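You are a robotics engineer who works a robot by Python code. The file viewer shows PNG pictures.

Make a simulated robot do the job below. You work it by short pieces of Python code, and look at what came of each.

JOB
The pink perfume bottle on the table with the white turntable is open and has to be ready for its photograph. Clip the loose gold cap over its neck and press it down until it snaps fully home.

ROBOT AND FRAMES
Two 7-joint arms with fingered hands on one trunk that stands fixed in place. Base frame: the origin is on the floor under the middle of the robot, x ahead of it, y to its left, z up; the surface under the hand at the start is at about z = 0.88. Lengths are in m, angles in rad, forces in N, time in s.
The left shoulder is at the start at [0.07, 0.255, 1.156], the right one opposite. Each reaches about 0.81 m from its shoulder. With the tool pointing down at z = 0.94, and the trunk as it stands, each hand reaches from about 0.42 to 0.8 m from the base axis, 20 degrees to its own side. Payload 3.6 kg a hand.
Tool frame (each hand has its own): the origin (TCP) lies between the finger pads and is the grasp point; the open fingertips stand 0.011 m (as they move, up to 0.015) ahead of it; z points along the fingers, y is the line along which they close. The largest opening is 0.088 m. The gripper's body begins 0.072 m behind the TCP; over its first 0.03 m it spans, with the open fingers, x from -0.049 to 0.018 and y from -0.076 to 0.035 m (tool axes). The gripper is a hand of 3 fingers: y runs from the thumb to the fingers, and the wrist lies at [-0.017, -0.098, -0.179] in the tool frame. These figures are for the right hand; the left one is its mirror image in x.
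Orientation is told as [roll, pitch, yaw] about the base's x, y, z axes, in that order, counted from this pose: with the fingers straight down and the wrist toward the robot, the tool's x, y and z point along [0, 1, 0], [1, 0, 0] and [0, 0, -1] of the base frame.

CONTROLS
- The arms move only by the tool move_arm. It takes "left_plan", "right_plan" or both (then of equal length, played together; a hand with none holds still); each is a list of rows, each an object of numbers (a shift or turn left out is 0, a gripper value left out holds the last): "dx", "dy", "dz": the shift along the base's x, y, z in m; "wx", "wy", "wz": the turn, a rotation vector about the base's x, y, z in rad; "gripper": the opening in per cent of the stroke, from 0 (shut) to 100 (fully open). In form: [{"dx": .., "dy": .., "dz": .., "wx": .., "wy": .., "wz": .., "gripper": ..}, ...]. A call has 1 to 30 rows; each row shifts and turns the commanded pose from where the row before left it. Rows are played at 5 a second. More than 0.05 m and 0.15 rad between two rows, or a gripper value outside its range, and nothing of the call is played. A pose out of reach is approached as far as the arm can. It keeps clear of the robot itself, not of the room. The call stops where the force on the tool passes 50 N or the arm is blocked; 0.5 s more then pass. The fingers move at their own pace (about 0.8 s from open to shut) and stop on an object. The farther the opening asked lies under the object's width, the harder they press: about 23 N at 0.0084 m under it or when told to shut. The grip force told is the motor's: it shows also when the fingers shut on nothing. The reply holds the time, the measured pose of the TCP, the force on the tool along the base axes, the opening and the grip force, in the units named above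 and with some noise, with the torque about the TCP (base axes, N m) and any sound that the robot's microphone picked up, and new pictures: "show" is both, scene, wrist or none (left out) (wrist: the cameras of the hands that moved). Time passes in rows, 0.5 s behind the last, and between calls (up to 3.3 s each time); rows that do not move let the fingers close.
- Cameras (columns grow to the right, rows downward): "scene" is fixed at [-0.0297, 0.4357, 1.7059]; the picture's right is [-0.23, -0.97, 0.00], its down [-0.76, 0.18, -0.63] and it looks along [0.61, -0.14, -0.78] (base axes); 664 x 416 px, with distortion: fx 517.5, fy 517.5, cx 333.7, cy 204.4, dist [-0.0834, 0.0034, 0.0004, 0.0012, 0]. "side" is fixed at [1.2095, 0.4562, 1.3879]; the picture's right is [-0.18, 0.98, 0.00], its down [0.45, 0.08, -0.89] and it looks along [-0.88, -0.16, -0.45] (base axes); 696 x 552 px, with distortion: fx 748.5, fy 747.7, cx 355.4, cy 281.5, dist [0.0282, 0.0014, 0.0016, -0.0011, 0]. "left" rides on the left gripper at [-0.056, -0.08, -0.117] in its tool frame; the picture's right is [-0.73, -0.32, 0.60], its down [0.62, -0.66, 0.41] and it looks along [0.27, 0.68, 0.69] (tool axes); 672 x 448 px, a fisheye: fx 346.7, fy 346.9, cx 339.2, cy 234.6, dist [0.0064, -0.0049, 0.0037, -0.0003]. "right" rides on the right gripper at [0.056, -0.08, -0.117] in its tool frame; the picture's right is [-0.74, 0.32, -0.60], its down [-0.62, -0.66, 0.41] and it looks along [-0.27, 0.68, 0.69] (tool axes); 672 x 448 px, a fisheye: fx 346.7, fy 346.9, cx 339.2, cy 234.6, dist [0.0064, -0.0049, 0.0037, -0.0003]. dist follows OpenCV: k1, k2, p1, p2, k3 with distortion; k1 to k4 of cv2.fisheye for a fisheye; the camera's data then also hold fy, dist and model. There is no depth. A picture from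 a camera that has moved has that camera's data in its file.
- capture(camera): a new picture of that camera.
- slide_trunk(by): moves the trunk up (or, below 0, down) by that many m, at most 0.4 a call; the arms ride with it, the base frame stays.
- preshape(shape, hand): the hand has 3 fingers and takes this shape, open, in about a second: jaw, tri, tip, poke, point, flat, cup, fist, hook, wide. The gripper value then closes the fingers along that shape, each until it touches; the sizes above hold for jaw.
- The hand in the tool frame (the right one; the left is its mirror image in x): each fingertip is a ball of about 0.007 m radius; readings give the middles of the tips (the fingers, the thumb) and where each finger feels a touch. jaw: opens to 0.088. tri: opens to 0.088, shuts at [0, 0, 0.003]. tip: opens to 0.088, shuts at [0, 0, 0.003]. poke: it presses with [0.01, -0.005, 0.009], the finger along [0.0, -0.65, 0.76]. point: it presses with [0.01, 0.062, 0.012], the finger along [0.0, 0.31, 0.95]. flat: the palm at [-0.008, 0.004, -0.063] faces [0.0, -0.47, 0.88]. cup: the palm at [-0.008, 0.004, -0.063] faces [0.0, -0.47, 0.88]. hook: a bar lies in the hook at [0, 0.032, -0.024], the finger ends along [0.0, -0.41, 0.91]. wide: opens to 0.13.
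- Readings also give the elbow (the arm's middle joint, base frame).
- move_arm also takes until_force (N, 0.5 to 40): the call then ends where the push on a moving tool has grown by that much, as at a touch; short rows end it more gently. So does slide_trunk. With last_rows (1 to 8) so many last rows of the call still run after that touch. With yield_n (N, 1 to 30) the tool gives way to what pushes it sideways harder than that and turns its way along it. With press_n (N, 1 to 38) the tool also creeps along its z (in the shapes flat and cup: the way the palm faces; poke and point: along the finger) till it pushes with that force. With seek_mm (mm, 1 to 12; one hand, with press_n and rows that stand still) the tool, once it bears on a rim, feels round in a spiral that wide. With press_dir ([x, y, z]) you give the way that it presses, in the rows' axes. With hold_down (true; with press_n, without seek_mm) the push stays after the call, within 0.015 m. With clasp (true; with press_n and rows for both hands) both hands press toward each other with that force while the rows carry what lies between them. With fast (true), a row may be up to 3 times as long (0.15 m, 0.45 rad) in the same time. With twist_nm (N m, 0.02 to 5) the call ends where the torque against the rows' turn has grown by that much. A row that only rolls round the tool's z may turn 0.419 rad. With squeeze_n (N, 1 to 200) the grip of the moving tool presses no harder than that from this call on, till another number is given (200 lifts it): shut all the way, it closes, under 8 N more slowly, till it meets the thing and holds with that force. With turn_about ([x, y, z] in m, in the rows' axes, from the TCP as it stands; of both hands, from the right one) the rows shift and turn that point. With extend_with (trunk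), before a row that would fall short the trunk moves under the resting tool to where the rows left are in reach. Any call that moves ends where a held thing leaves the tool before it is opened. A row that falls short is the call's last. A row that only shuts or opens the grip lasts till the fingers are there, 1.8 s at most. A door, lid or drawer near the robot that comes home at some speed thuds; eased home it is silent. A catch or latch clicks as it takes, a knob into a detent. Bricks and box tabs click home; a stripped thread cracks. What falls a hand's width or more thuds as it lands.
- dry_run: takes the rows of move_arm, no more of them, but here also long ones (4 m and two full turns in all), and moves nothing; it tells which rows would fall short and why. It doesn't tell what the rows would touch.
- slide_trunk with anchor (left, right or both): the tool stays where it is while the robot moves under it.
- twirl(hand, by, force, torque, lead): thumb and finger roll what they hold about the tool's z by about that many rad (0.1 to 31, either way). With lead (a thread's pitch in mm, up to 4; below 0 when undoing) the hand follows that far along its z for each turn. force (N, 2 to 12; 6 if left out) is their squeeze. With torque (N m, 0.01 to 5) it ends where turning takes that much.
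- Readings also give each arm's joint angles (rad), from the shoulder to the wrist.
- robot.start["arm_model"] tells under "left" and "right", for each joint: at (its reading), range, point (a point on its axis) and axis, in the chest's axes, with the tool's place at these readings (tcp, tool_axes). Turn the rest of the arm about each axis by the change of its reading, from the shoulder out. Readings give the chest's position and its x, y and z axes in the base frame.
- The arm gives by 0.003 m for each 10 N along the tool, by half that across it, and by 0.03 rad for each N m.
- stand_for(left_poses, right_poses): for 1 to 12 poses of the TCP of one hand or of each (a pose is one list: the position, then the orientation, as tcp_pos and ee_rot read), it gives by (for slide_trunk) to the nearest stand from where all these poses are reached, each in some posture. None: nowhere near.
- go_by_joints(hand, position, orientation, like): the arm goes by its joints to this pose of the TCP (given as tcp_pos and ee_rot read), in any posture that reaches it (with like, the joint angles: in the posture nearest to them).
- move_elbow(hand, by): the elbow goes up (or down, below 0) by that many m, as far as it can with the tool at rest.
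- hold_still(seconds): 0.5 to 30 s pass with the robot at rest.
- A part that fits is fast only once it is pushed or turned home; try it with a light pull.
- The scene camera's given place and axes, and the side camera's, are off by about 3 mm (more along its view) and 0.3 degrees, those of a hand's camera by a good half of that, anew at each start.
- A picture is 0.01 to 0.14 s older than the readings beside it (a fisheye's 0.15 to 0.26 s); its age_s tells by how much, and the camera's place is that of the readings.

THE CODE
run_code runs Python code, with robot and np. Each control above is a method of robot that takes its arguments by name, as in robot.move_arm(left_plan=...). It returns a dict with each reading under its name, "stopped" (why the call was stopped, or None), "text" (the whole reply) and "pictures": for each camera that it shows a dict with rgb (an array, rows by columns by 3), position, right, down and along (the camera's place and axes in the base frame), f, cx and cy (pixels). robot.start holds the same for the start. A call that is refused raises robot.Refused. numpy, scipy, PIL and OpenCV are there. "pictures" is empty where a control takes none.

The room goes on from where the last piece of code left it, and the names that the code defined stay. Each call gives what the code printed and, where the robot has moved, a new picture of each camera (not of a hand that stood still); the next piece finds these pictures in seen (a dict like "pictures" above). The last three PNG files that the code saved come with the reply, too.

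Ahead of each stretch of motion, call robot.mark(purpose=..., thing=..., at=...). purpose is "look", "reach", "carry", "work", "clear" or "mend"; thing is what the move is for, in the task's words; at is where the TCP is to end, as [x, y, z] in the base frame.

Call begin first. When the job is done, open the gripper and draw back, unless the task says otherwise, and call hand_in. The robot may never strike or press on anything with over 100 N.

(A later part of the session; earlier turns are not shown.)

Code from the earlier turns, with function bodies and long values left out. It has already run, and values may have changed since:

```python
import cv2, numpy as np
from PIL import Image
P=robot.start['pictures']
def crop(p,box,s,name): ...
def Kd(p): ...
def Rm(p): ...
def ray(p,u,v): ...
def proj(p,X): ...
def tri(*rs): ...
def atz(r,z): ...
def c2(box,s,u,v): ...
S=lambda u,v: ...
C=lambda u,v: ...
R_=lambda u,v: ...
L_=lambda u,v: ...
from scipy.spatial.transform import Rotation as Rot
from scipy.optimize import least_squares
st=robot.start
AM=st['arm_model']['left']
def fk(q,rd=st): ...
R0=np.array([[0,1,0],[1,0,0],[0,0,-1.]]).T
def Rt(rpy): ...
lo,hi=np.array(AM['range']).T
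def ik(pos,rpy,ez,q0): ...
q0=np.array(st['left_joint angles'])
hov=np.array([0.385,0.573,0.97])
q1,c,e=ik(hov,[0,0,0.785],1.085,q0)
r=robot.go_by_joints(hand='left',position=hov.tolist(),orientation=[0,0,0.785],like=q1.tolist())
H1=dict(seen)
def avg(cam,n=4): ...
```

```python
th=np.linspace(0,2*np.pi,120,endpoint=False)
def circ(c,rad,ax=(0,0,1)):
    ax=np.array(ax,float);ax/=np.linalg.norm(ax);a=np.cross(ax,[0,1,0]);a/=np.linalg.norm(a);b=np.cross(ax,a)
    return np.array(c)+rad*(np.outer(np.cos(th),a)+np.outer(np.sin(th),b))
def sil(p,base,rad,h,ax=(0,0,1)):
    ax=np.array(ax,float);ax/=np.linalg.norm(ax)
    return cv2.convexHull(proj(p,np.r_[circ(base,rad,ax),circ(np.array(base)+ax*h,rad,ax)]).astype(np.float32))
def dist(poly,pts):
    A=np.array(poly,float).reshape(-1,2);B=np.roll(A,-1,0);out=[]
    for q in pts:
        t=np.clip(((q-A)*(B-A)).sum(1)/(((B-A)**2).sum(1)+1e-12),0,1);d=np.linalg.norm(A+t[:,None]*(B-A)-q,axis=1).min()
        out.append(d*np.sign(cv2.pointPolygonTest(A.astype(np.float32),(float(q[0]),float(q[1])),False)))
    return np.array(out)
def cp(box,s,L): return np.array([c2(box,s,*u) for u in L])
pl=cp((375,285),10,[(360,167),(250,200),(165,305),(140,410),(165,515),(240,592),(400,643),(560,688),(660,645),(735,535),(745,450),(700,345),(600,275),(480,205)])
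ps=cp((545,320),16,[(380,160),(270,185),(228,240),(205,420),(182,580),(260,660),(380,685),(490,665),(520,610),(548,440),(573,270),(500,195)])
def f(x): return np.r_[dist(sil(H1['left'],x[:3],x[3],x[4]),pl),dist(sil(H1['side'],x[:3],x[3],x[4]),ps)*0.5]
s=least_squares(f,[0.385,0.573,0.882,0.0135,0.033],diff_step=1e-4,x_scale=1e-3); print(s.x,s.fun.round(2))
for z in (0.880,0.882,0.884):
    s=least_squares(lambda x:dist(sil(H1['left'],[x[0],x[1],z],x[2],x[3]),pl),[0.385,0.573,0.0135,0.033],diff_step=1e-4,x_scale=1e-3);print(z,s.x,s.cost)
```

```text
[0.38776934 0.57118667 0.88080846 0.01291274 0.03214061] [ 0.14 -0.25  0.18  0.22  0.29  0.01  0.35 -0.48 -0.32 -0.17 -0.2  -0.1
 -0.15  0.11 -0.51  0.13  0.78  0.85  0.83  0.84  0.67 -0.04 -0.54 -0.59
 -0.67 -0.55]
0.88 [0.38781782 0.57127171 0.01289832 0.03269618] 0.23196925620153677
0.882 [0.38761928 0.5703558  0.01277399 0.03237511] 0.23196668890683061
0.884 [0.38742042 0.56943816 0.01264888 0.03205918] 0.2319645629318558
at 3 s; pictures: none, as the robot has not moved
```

```python
def short(r):
    print('\n'.join(l for l in r['text'].split('\n') if not l.startswith(('right_','chest','trunk'))))
def smooth(n):
    t=np.linspace(0,1,n+1); s=3*t**2-2*t**3; return np.diff(s)
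g=np.array([0.3877-0.0009,0.571-0.0009,0.9035]); d=g-np.array([0.385,0.573,0.9695])
rows=[dict(dx=d[0]*w,dy=d[1]*w,dz=d[2]*w,gripper=gp) for w,gp in zip(smooth(6),(85,70,58,52,50,50))]
rows+=[dict(gripper=50),dict(gripper=0),dict(),dict()]
robot.mark(purpose='reach',thing='loose gold cap',at=g.tolist())
r=robot.move_arm(left_plan=rows); short(r)
```

```text
time: 6.0
left_tcp_pos: [0.3856, 0.57, 0.9044]
left_ee_rot: [0.0, 0.004, 0.782]
left_wrist_force: [-1.0, -0.3, 1.0]
left_mean force: [0.04, 0.06, 0.03]
left_wrist_torque: [0.03, 0.0, 0.0]
left_gripper_width: 0.016
left_finger_force: 23.0
left_shape: jaw
left_fingertips: [[-0.0101, 0.0139, 0.0034], [0.0102, 0.0144, 0.0032], [-0.0013, -0.0176, 0.0025]]
left_touch: [[-0.0067, 0.0108, 0.0029], [0.0073, 0.0104, 0.0027], [0.0, -0.015, 0.0032]]
left_joint angles: [-0.623, 1.175, 0.745, 2.087, 0.744, -1.328, 1.054]
left_elbow: [0.0148, 0.5516, 1.0637]
left joints allow a turn about the tool's z of: [3.665, -2.094]
at 6 s; pictures: scene, left, side
```

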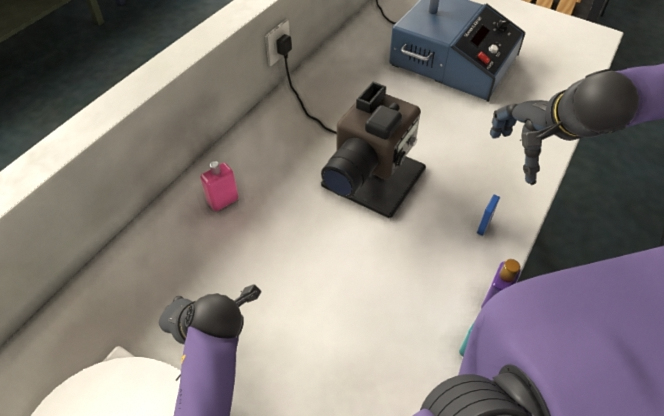

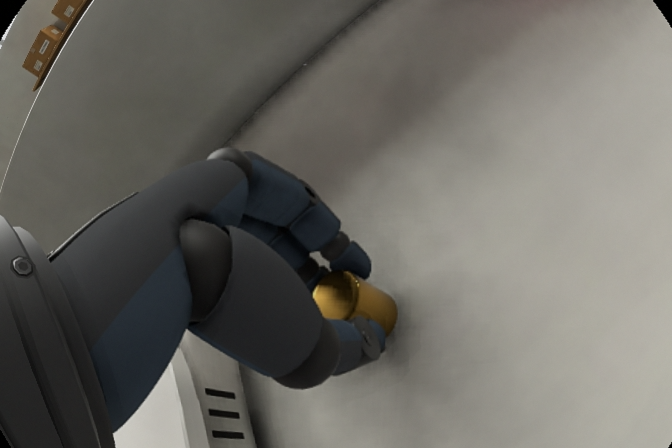

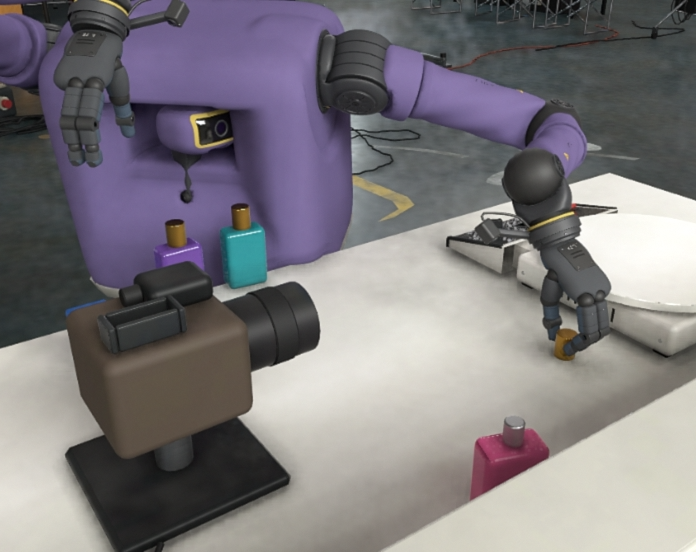

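```python
H2={'left':avg('left'),'side':avg('side')}; r2=r
def over(p,box,s,name,polys,col=(0,255,0)):
    im=np.array(Image.fromarray(p['rgb']).crop(box).resize(((box[2]-box[0])*s,(box[3]-box[1])*s),Image.BICUBIC))
    for q in polys:
        q=(np.array(q,float).reshape(-1,2)+.5-np.array(box[:2]))*s
        cv2.polylines(im,[np.round(q*16).astype(np.int32)],True,col,1,cv2.LINE_AA,4)
    Image.fromarray(im).save(name)
crop(H2['left'],(300,245,410,355),9,'a.png')
crop(H2['side'],(535,310,600,375),14,'b.png')
b=np.array([0.3877,0.571,0.881])
over(H2['left'],(300,245,410,355),9,'c.png',[sil(H2['left'],b,0.0129,0.0323),proj(H2['left'],circ(b+[0,0,0.0323],0.0129))])
```

```text
at 6 s; pictures: a.png, b.png, c.png
```

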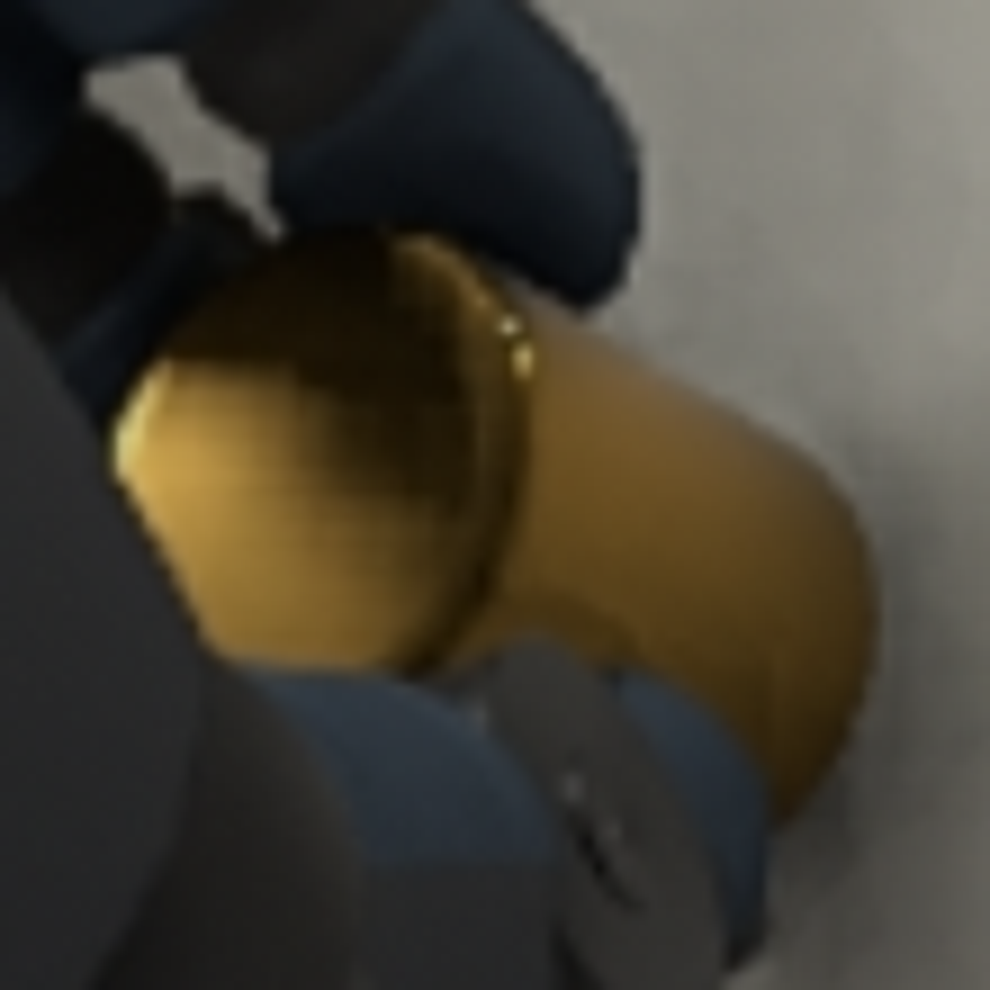

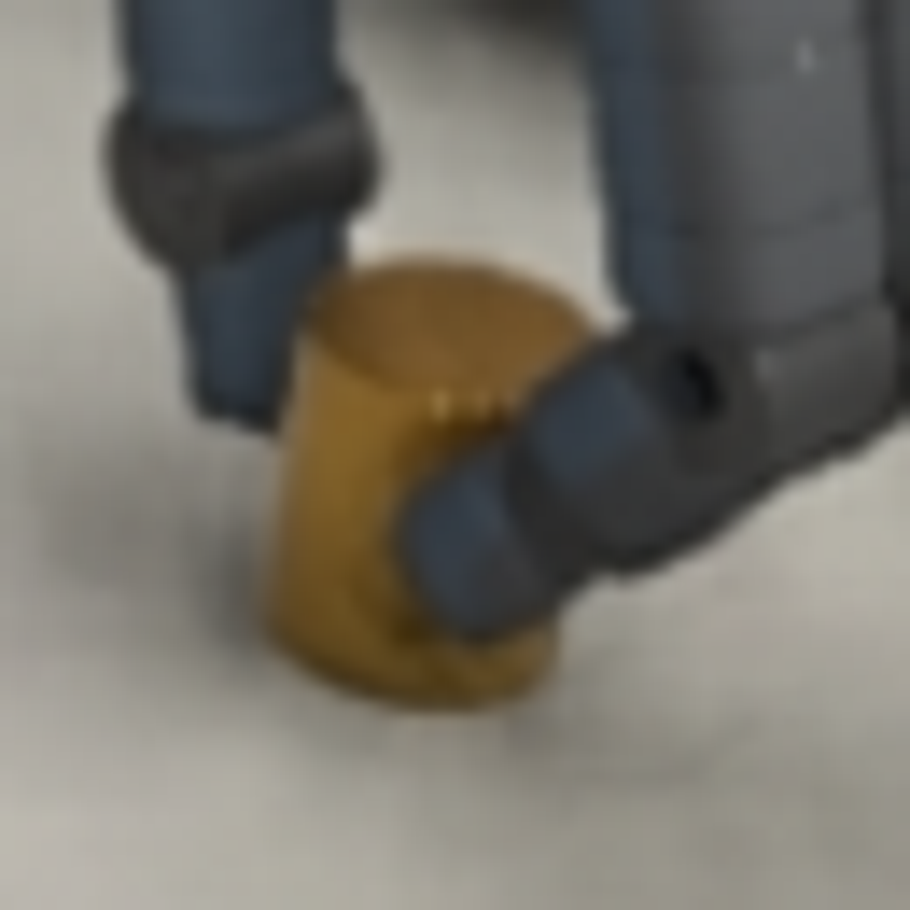

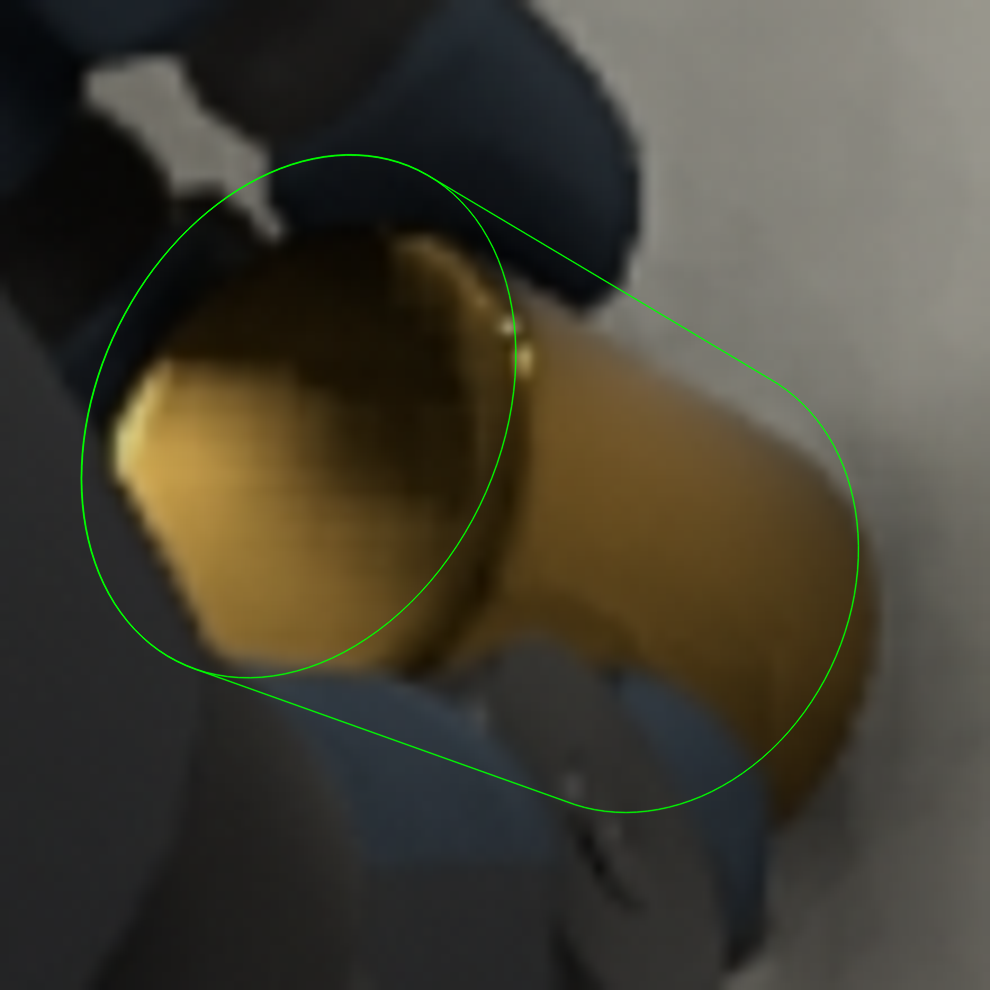

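```python
p0=np.array([0.3868,0.5701,0.9035]); p3=np.array([0.682,0.498,1.036])
p1=p0+[0,0,0.15]; p2=p3+[-0.08,0.02,0.04]
n=14; u=np.r_[0,np.cumsum(smooth(n))]
B=np.array([(1-t)**3*p0+3*(1-t)**2*t*p1+3*(1-t)*t*t*p2+t**3*p3 for t in u]); D=np.diff(B,axis=0)
print(B.round(3),np.linalg.norm(D,axis=1).max())
assert np.linalg.norm(D,axis=1).max()<0.05
rows=[dict(dx=a,dy=b,dz=c) for a,b,c in D]
print(robot.dry_run(left_plan=rows)['text'])
robot.mark(purpose='carry',thing='gold cap to the neck of the pink perfume bottle',at=p3.tolist())
r=robot.move_arm(left_plan=rows); short(r)
```

```text
[[0.387 0.57  0.904]
 [0.387 0.57  0.91 ]
 [0.389 0.57  0.927]
 [0.395 0.568 0.951]
 [0.409 0.565 0.978]
 [0.433 0.559 1.004]
 [0.465 0.551 1.025]
 [0.504 0.542 1.041]
 [0.546 0.531 1.05 ]
 [0.586 0.522 1.053]
 [0.621 0.513 1.052]
 [0.649 0.506 1.047]
 [0.668 0.502 1.042]
 [0.678 0.499 1.038]
 [0.682 0.498 1.036]] 0.04387053151102954
every row is in reach
left fingertips at the last pose, as now bent (base frame): [[0.699, 0.501, 1.033], [0.685, 0.515, 1.033], [0.67, 0.485, 1.034]]
time: 9.9
left_tcp_pos: [0.6836, 0.4983, 1.0366]
left_ee_rot: [0.0, 0.004, 0.782]
left_wrist_force: [0.1, 0.1, -0.5]
left_wrist_torque: [-0.01, 0.03, -0.01]
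left_gripper_width: 0.0154
left_finger_force: 23.0
left_shape: jaw
left_fingertips: [[-0.0101, 0.0139, 0.0034], [0.0102, 0.0144, 0.0032], [-0.0009, -0.02, 0.0029]]
left_touch: [[-0.0066, 0.0097, 0.0031], [0.0077, 0.0113, 0.0027], [-0.0004, -0.0137, 0.0027]]
left_joint angles: [-1.014, 2.44, 0.867, 0.932, 1.527, -1.061, 1.045]
left_elbow: [0.3066, 0.4379, 1.2412]
left joints allow a turn about the tool's z of: [0.873, -0.349]
at 10 s; pictures: scene, left, side
```

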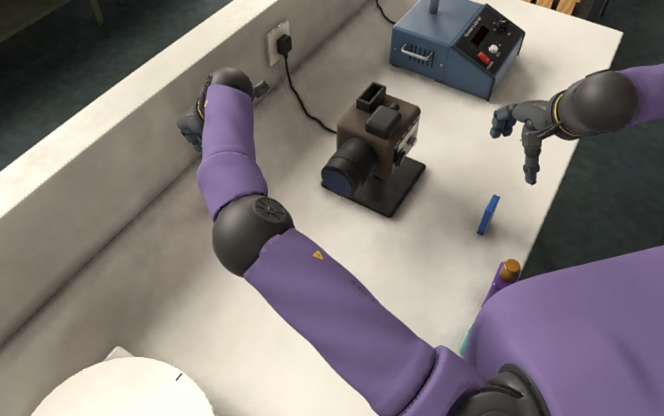

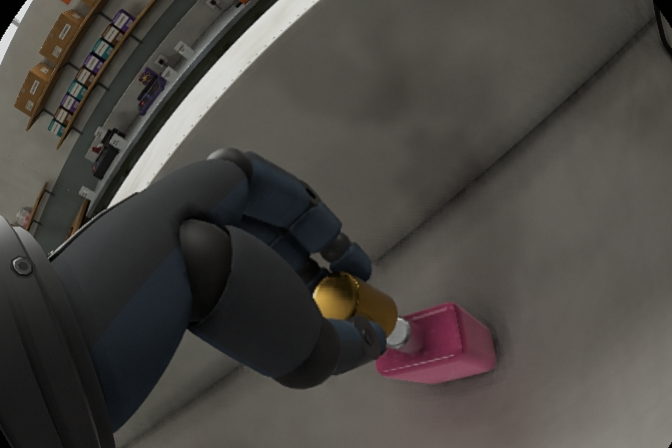

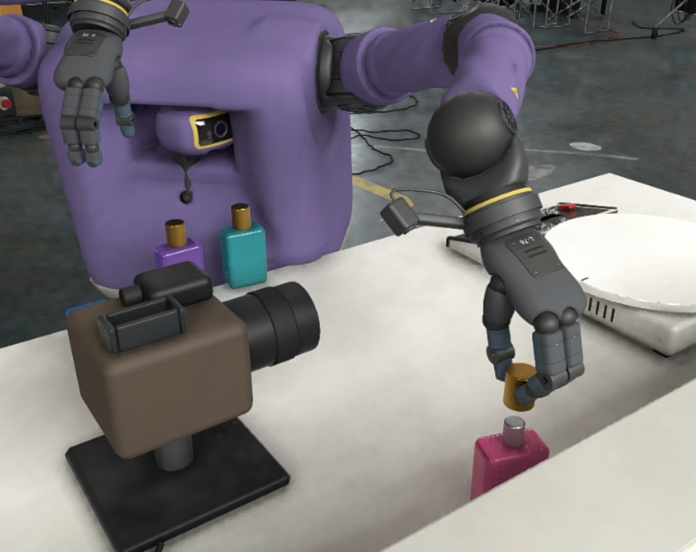

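```python
H3={'left':avg('left',6),'side':avg('side',6)}; r3=r
crop(H3['left'],(305,255,445,375),8,'a.png')
crop(H3['side'],(485,355,555,455),11,'b.png')
crop(H3['left'],(365,290,505,395),8,'c.png')
print({k:v for k,v in H3['left'].items() if k!='rgb'})
```

```text
{'position': array([0.6656, 0.4018, 1.1533]), 'right': array([ 0.2901, -0.747 , -0.5982]), 'down': array([-0.9124, -0.0272, -0.4085]), 'along': array([ 0.2889,  0.6643, -0.6894]), 'f': 346.7, 'cx': 339.2, 'cy': 234.6, 'fy': 346.9, 'dist': array([ 0.0064, -0.0049,  0.0037, -0.0003]), 'model': 'fisheye', 'age_s': 0.226}
at 10 s; pictures: a.png, b.png, c.png
```

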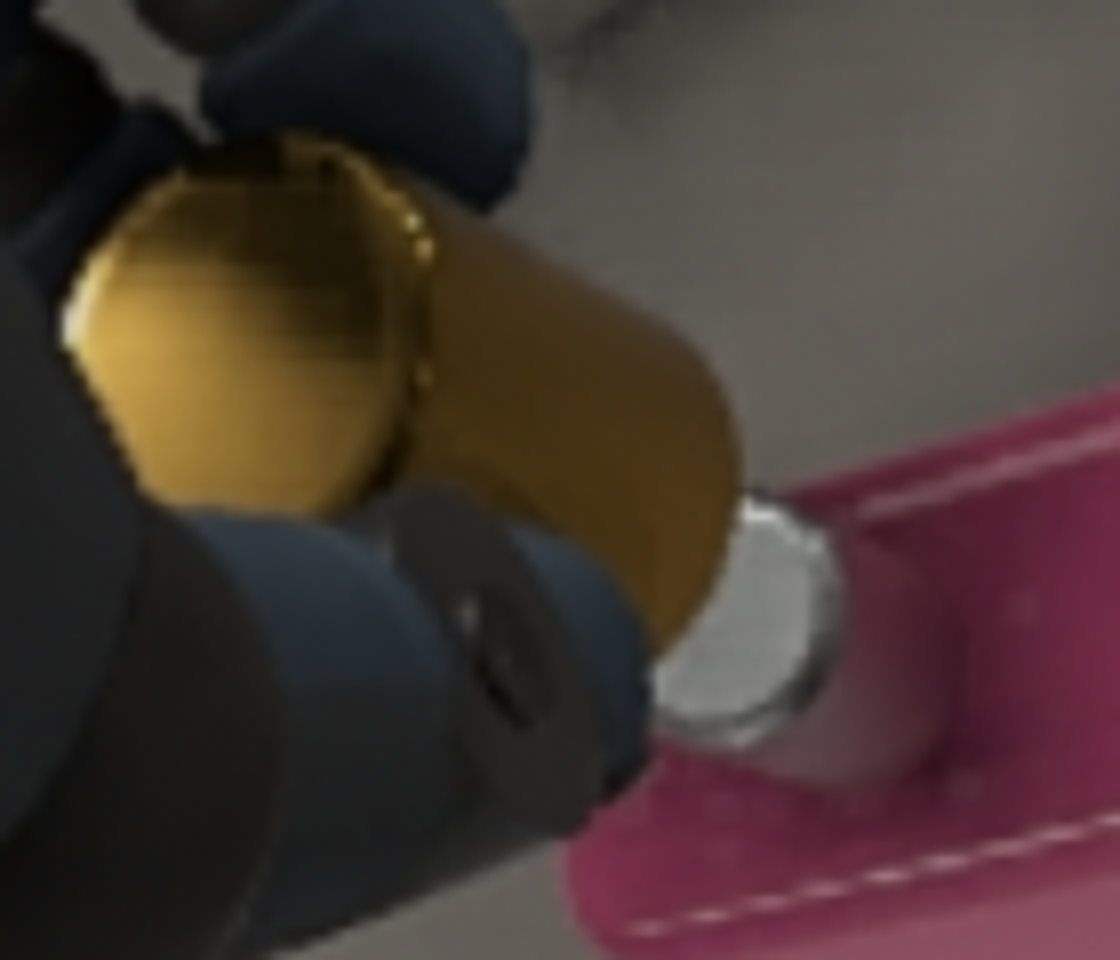

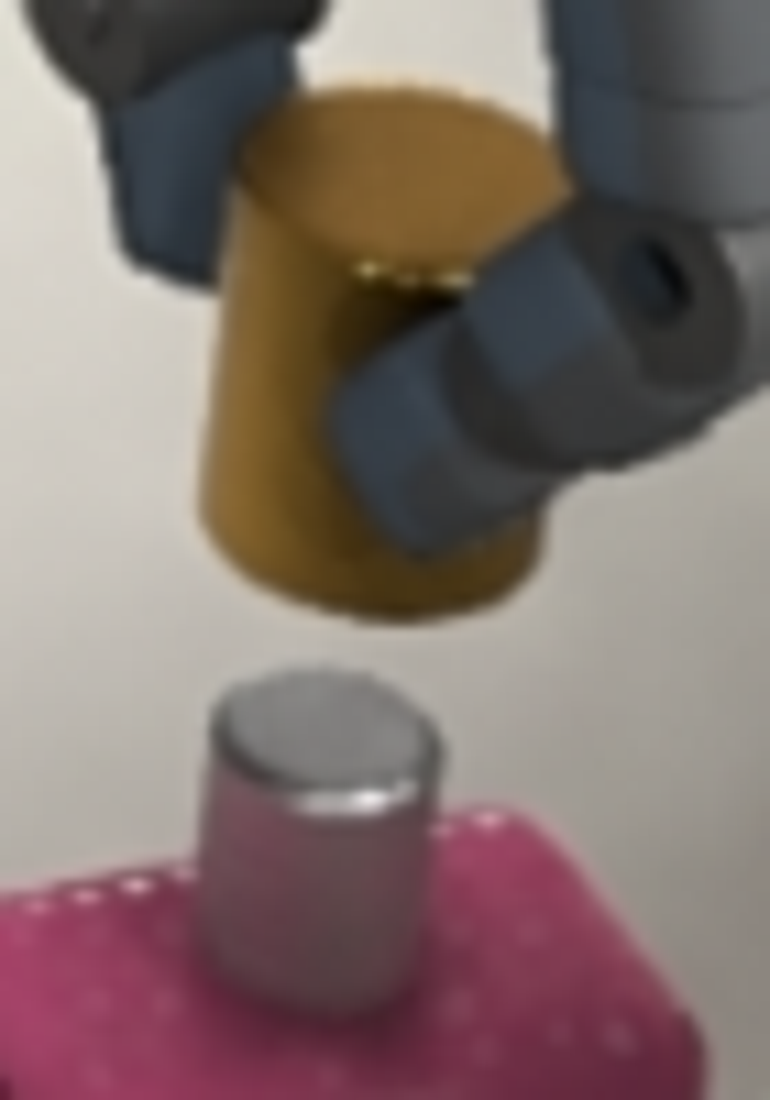

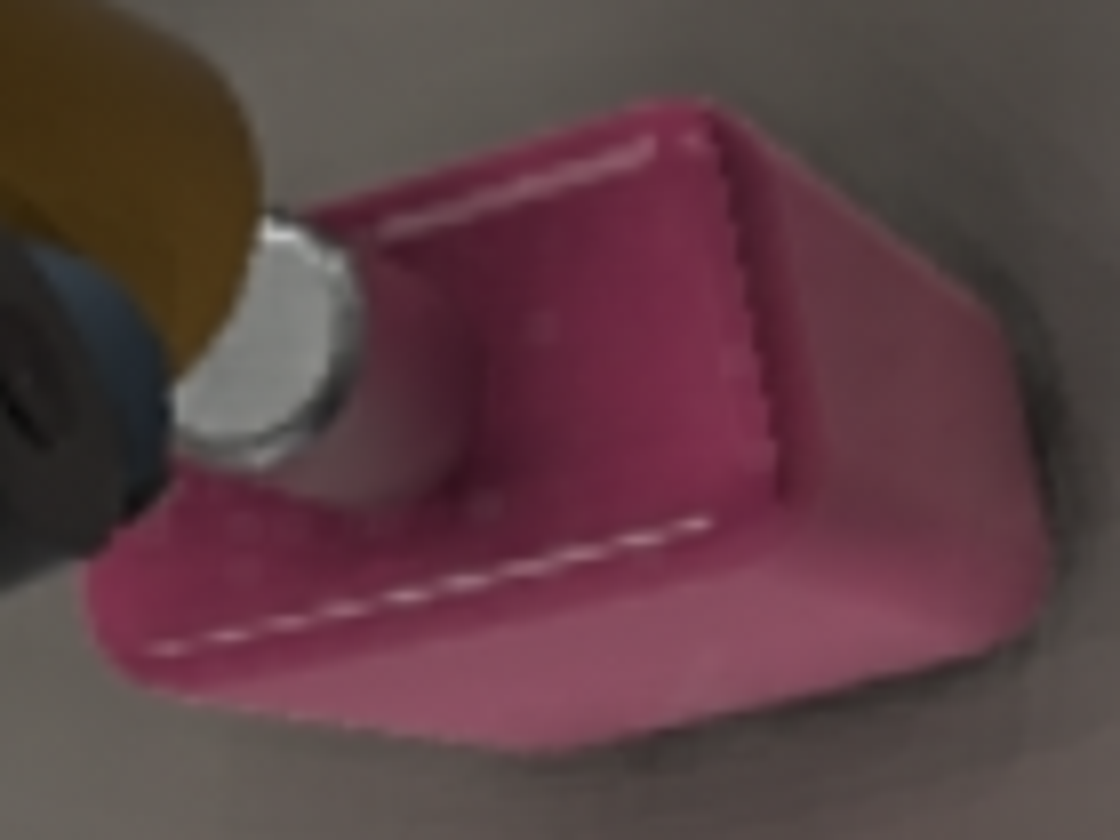

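```python
def sil2(p,base,rad,h,ax=(0,0,1),bt=0.0012,bb=0.0):
    ax=np.array(ax,float);ax/=np.linalg.norm(ax);base=np.array(base);L=[]
    for a in (0,np.pi/4,np.pi/2):
        L.append(circ(base+ax*(h-bt+bt*np.sin(a)),rad-bt+bt*np.cos(a),ax))
        L.append(circ(base+ax*(bb-bb*np.sin(a)),rad-bb+bb*np.cos(a),ax))
    q=proj(p,np.vstack(L)); idx=cv2.convexHull(q.astype(np.float32),returnPoints=False).ravel(); return q[idx]
bl,bs=(305,255),(485,355)
capL=cp(bl,8,[(62,320),(90,258),(180,172),(300,133),(350,145),(500,222),(600,280),(680,335),(725,400),(741,470),(728,550),(695,615),(660,655)])
capS=cp(bs,11,[(300,97),(390,82),(480,97),(550,150),(238,165),(222,290),(208,400),(198,505),(225,565),(300,607),(400,625),(480,610),(535,570),(547,520)])
nkL=cp(bl,8,[(760,487),(810,500),(900,548),(945,600),(957,660),(935,735),(860,787),(790,778),(720,752),(665,725)])
nkS=cp(bs,11,[(325,668),(250,682),(211,720),(203,820),(196,920),(240,990),(330,1022),(400,1000),(425,940),(434,840),(444,750),(405,692)])
nkTopL=cp(bl,8,[(843,600),(825,675),(780,728)])
def model(x):
    cb,tilt,nb,nr,nh,off,cr,ch=x[:3],x[3:5],x[5:8],x[8],x[9],x[10:12],x[12],x[13]
    ax=[tilt[0],tilt[1],1]
    return (sil2(H3['left'],cb,cr,ch,ax,bb=0.0005),sil2(H3['side'],cb,cr,ch,ax,bb=0.0005)+off*1000,sil2(H3['left'],nb,nr,nh),sil2(H3['side'],nb,nr,nh)+off*1000,proj(H3['left'],circ(nb+[0,0,nh-0.001],nr)))
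def f(x):
    m=model(x)
    return np.r_[dist(m[0],capL),dist(m[1],capS),dist(m[2],nkL),dist(m[3],nkS),dist(m[4],nkTopL)*.5,x[10:12]*1000/8,(x[12]-0.013)/0.0003*.3,(x[13]-0.033)/0.001*.3]
x0=np.array([0.682,0.497,1.013,0,0,0.68,0.496,0.973,0.009,0.022,0,0,0.013,0.033])
def jac(f,x,e=2e-5): f0=f(x); return np.array([(f(x+e*v)-f(x-e*v))/(2*e) for v in np.eye(len(x))]).T
s=least_squares(f,x0,jac=lambda x:jac(f,x),x_scale=1e-3); x=s.x
print(x.round(4),s.fun.round(2)); print('neck-cap',x[5:7]-x[:2],'gap',x[2]-x[7]-x[9])
cov=np.linalg.inv(s.jac.T@s.jac)*0.3**2; print(np.sqrt(np.diag(cov)).round(4))
m=model(x); X3=x
over(H3['left'],(305,255,445,375),8,'a.png',[m[0],m[2],m[4]])
over(H3['side'],(485,355,555,455),11,'b.png',[m[1],m[3]])
```

```text
[6.8130e-01 4.9680e-01 1.0145e+00 2.0000e-04 1.0900e-02 6.7880e-01
 4.9620e-01 9.7290e-01 8.9000e-03 2.0200e-02 1.3000e-03 3.0000e-04
 1.2900e-02 3.1900e-02] [-0.27 -0.35  0.63  0.07  0.07 -0.59 -0.36  0.32  0.1  -0.28 -0.21 -0.11
 -0.03  0.12 -0.22 -0.39  0.76  0.37  0.27  0.18  0.32 -0.08  0.14  0.17
  0.35 -0.03 -0.17  0.03 -0.73 -0.23  0.77  0.73 -0.06 -0.58 -0.59 -0.03
  0.77 -0.1   0.04 -0.42 -0.11  0.24  0.14 -0.62 -0.24  0.14  0.44  0.3
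 -0.17  0.18  0.04 -0.19  0.16  0.03 -0.09 -0.32]
neck-cap [-0.00251047 -0.00055278] gap 0.021388183676567144
[0.0001 0.0004 0.0006 0.006  0.0093 0.0001 0.0004 0.0007 0.0001 0.0003
 0.0004 0.0007 0.0001 0.0003]
at 10 s; pictures: a.png, b.png
```

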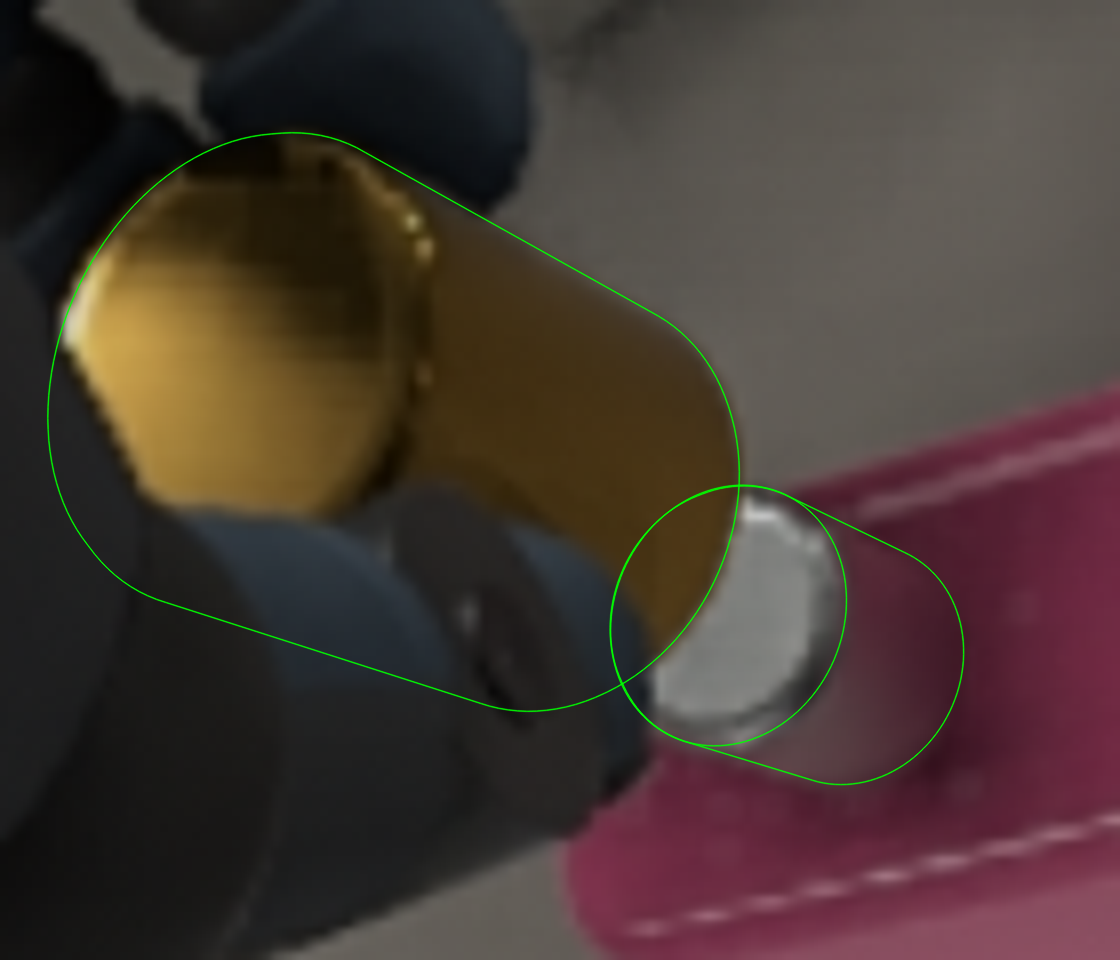

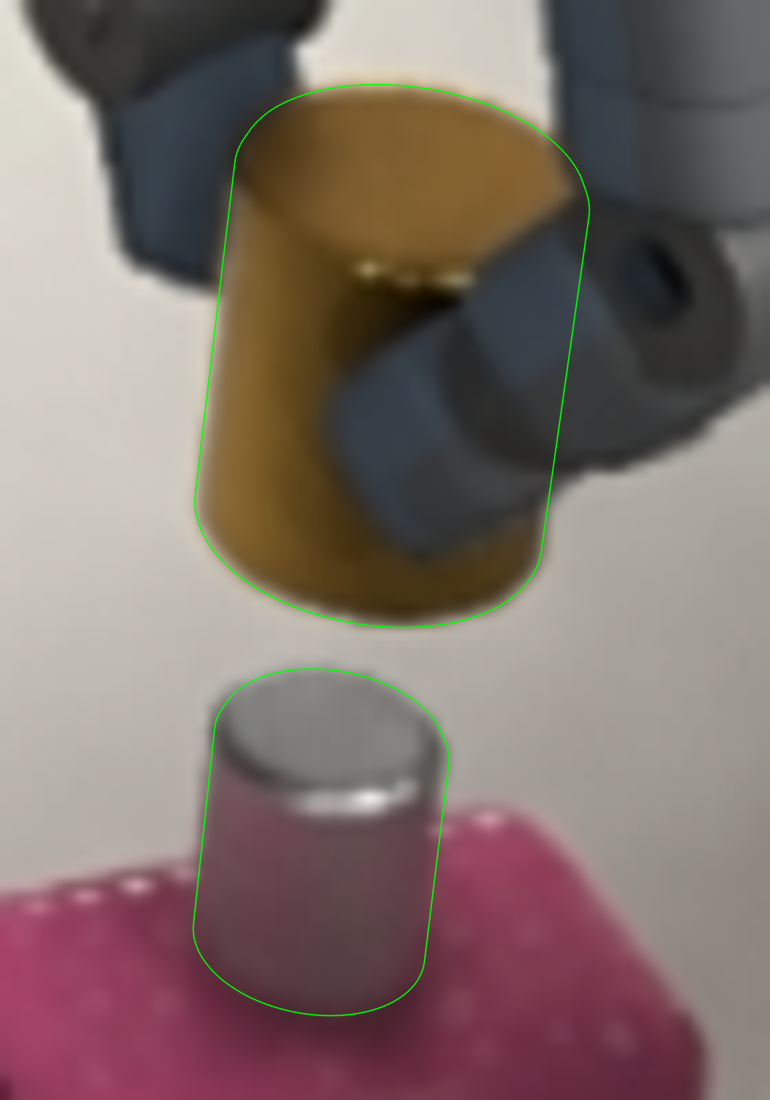

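```python
d=np.array([-0.0025,-0.0005,-0.0185])
robot.mark(purpose='carry',thing='gold cap onto the neck of the pink perfume bottle',at=[0.681,0.4978,1.018])
r=robot.move_arm(left_plan=[dict(dx=d[0]*w,dy=d[1]*w,dz=d[2]*w) for w in smooth(4)]+[dict()]); short(r)
H4={'left':avg('left',6),'side':avg('side',6)}; r4=r
print(H4['left']['position']-H3['left']['position'])
dd=H4['left']['position']-H3['left']['position']
x=X3
over(H4['left'],(305,255,445,375),8,'a.png',[sil2(H4['left'],x[:3]+dd,x[12],x[13],[x[3],x[4],1]),sil2(H4['left'],x[5:8],x[8],x[9])])
over(H4['side'],(485,355,555,455),11,'b.png',[sil2(H4['side'],x[:3]+dd,x[12],x[13],[x[3],x[4],1])+x[10:12]*1000,sil2(H4['side'],x[5:8],x[8],x[9])+x[10:12]*1000])
```

```text
time: 10.9
left_tcp_pos: [0.6793, 0.4978, 1.0181]
left_ee_rot: [0.0, 0.004, 0.782]
left_wrist_force: [1.2, -0.4, -0.6]
left_wrist_torque: [0.03, -0.03, 0.03]
left_gripper_width: 0.0154
left_finger_force: 23.0
left_shape: jaw
left_fingertips: [[-0.0101, 0.0139, 0.0034], [0.0102, 0.0144, 0.0032], [-0.0009, -0.02, 0.0029]]
left_touch: [[-0.0065, 0.0103, 0.0031], [0.0069, 0.0112, 0.0032], [-0.0002, -0.0133, 0.0038]]
left_joint angles: [-1.026, 2.421, 0.848, 0.983, 1.501, -1.031, 1.096]
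left_elbow: [0.307, 0.4435, 1.2352]
left joints allow a turn about the tool's z of: [1.047, -0.349]
[-0.0036 -0.0005 -0.019 ]
at 11 s; pictures: scene, left, side, a.png, b.png
```

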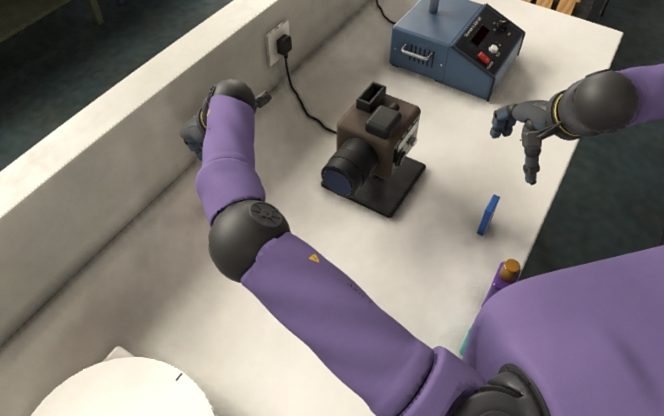

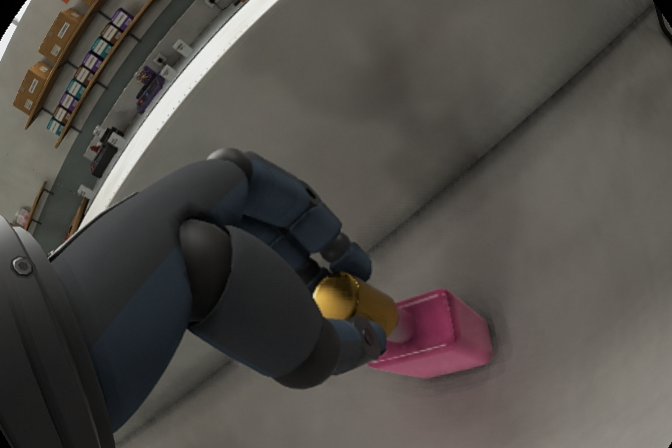

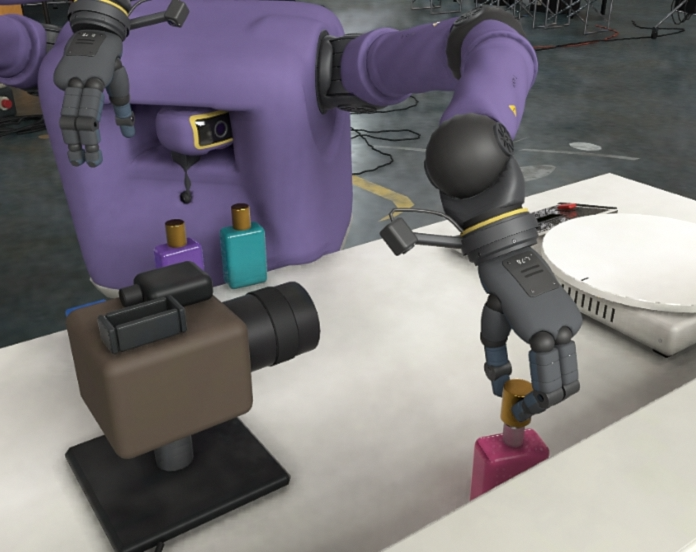

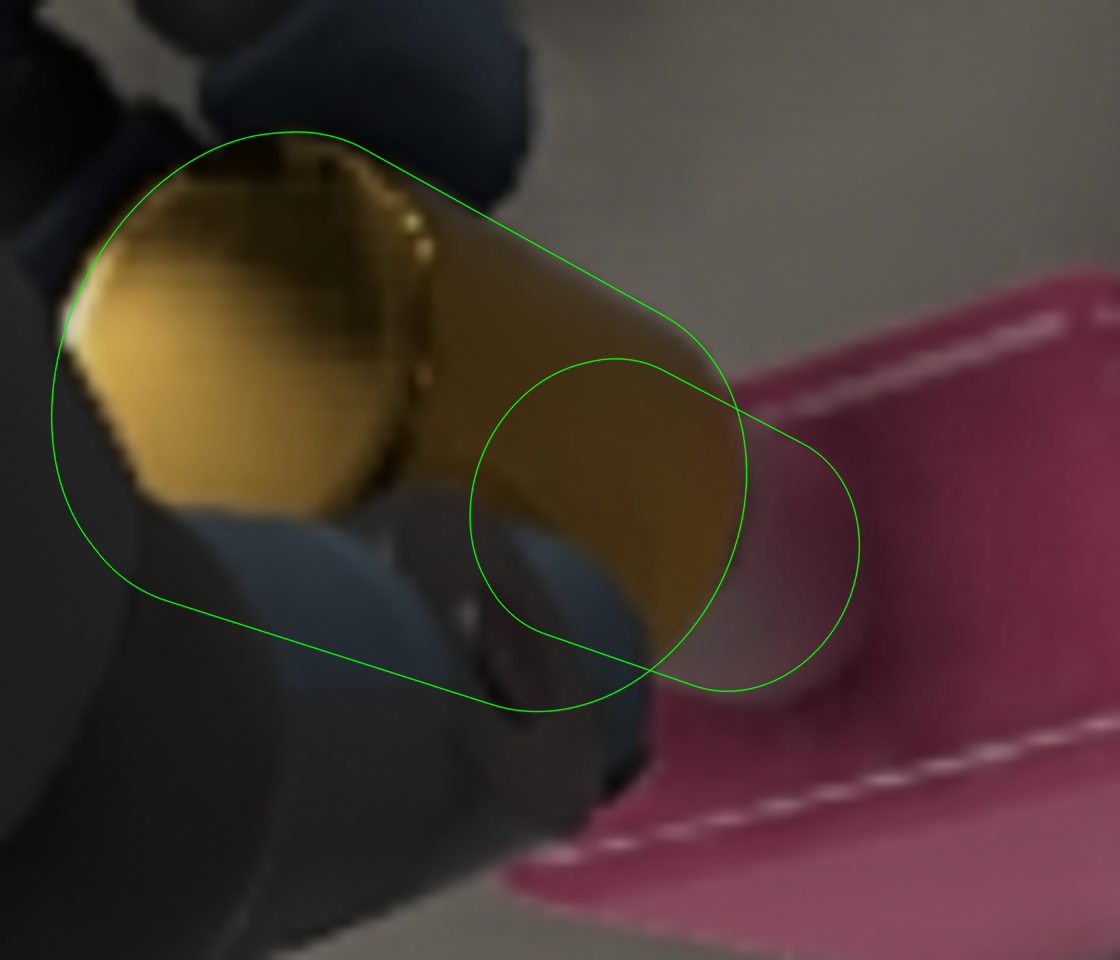

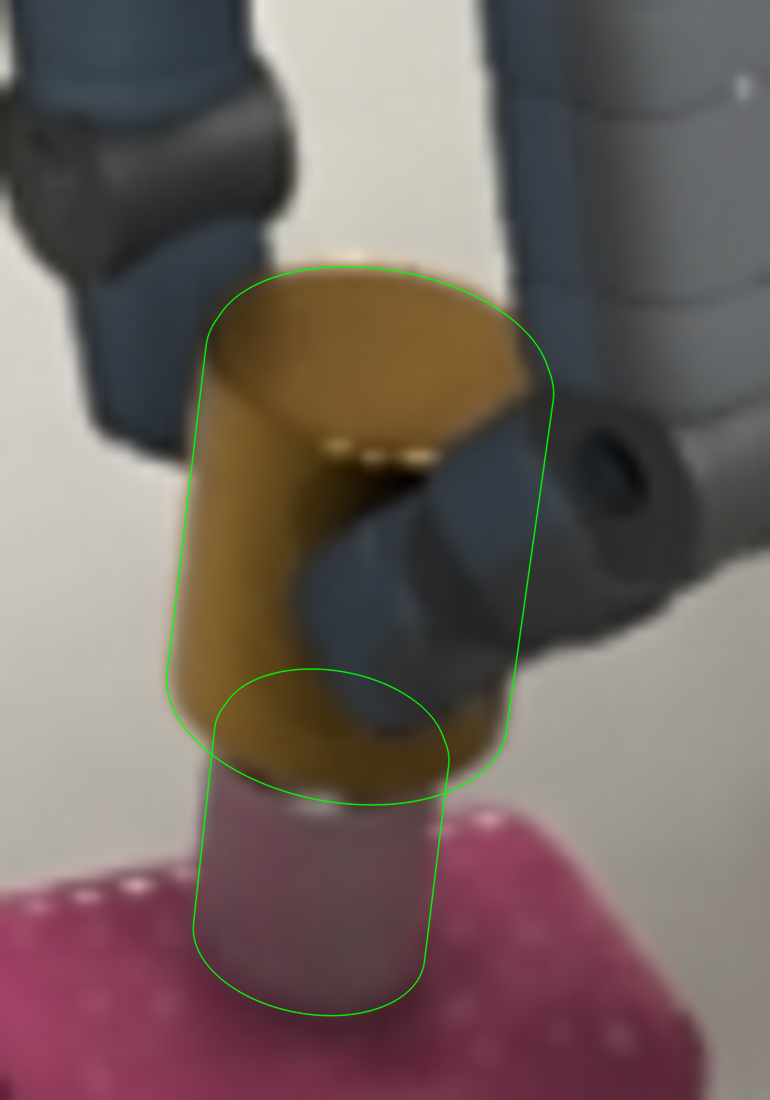

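```python
robot.mark(purpose='work',thing='gold cap, clip it over the neck of the pink perfume bottle',at=[0.680,0.4978,0.995])
rows=[dict(dx=0.0004,dz=-0.002)]+[dict(dz=-0.002) for i in range(11)]
r=robot.move_arm(left_plan=rows,until_force=5); short(r); print(r['stopped'])
H5={'left':avg('left',4),'side':avg('side',4)}; r5=r
crop(H5['left'],(305,255,445,375),8,'a.png')
crop(H5['side'],(485,365,555,465),11,'b.png')
```

```text
time: 13.6
left_tcp_pos: [0.6789, 0.4974, 0.994]
left_ee_rot: [0.0, 0.004, 0.782]
left_wrist_force: [-0.9, -0.3, 0.4]
left_wrist_torque: [-0.02, 0.01, -0.02]
left_gripper_width: 0.0154
left_finger_force: 22.7
left_shape: jaw
left_fingertips: [[-0.0101, 0.0139, 0.0034], [0.0102, 0.0144, 0.0032], [-0.0009, -0.02, 0.0029]]
left_touch: [[-0.0069, 0.0096, 0.0021], [0.0064, 0.0117, 0.0026], [-0.0001, -0.0143, 0.0038]]
left_joint angles: [-1.065, 2.419, 0.836, 0.991, 1.484, -0.99, 1.131]
left_elbow: [0.3083, 0.4453, 1.2251]
left joints allow a turn about the tool's z of: [0.873, -0.349]
None
at 14 s; pictures: scene, left, side, a.png, b.png
```

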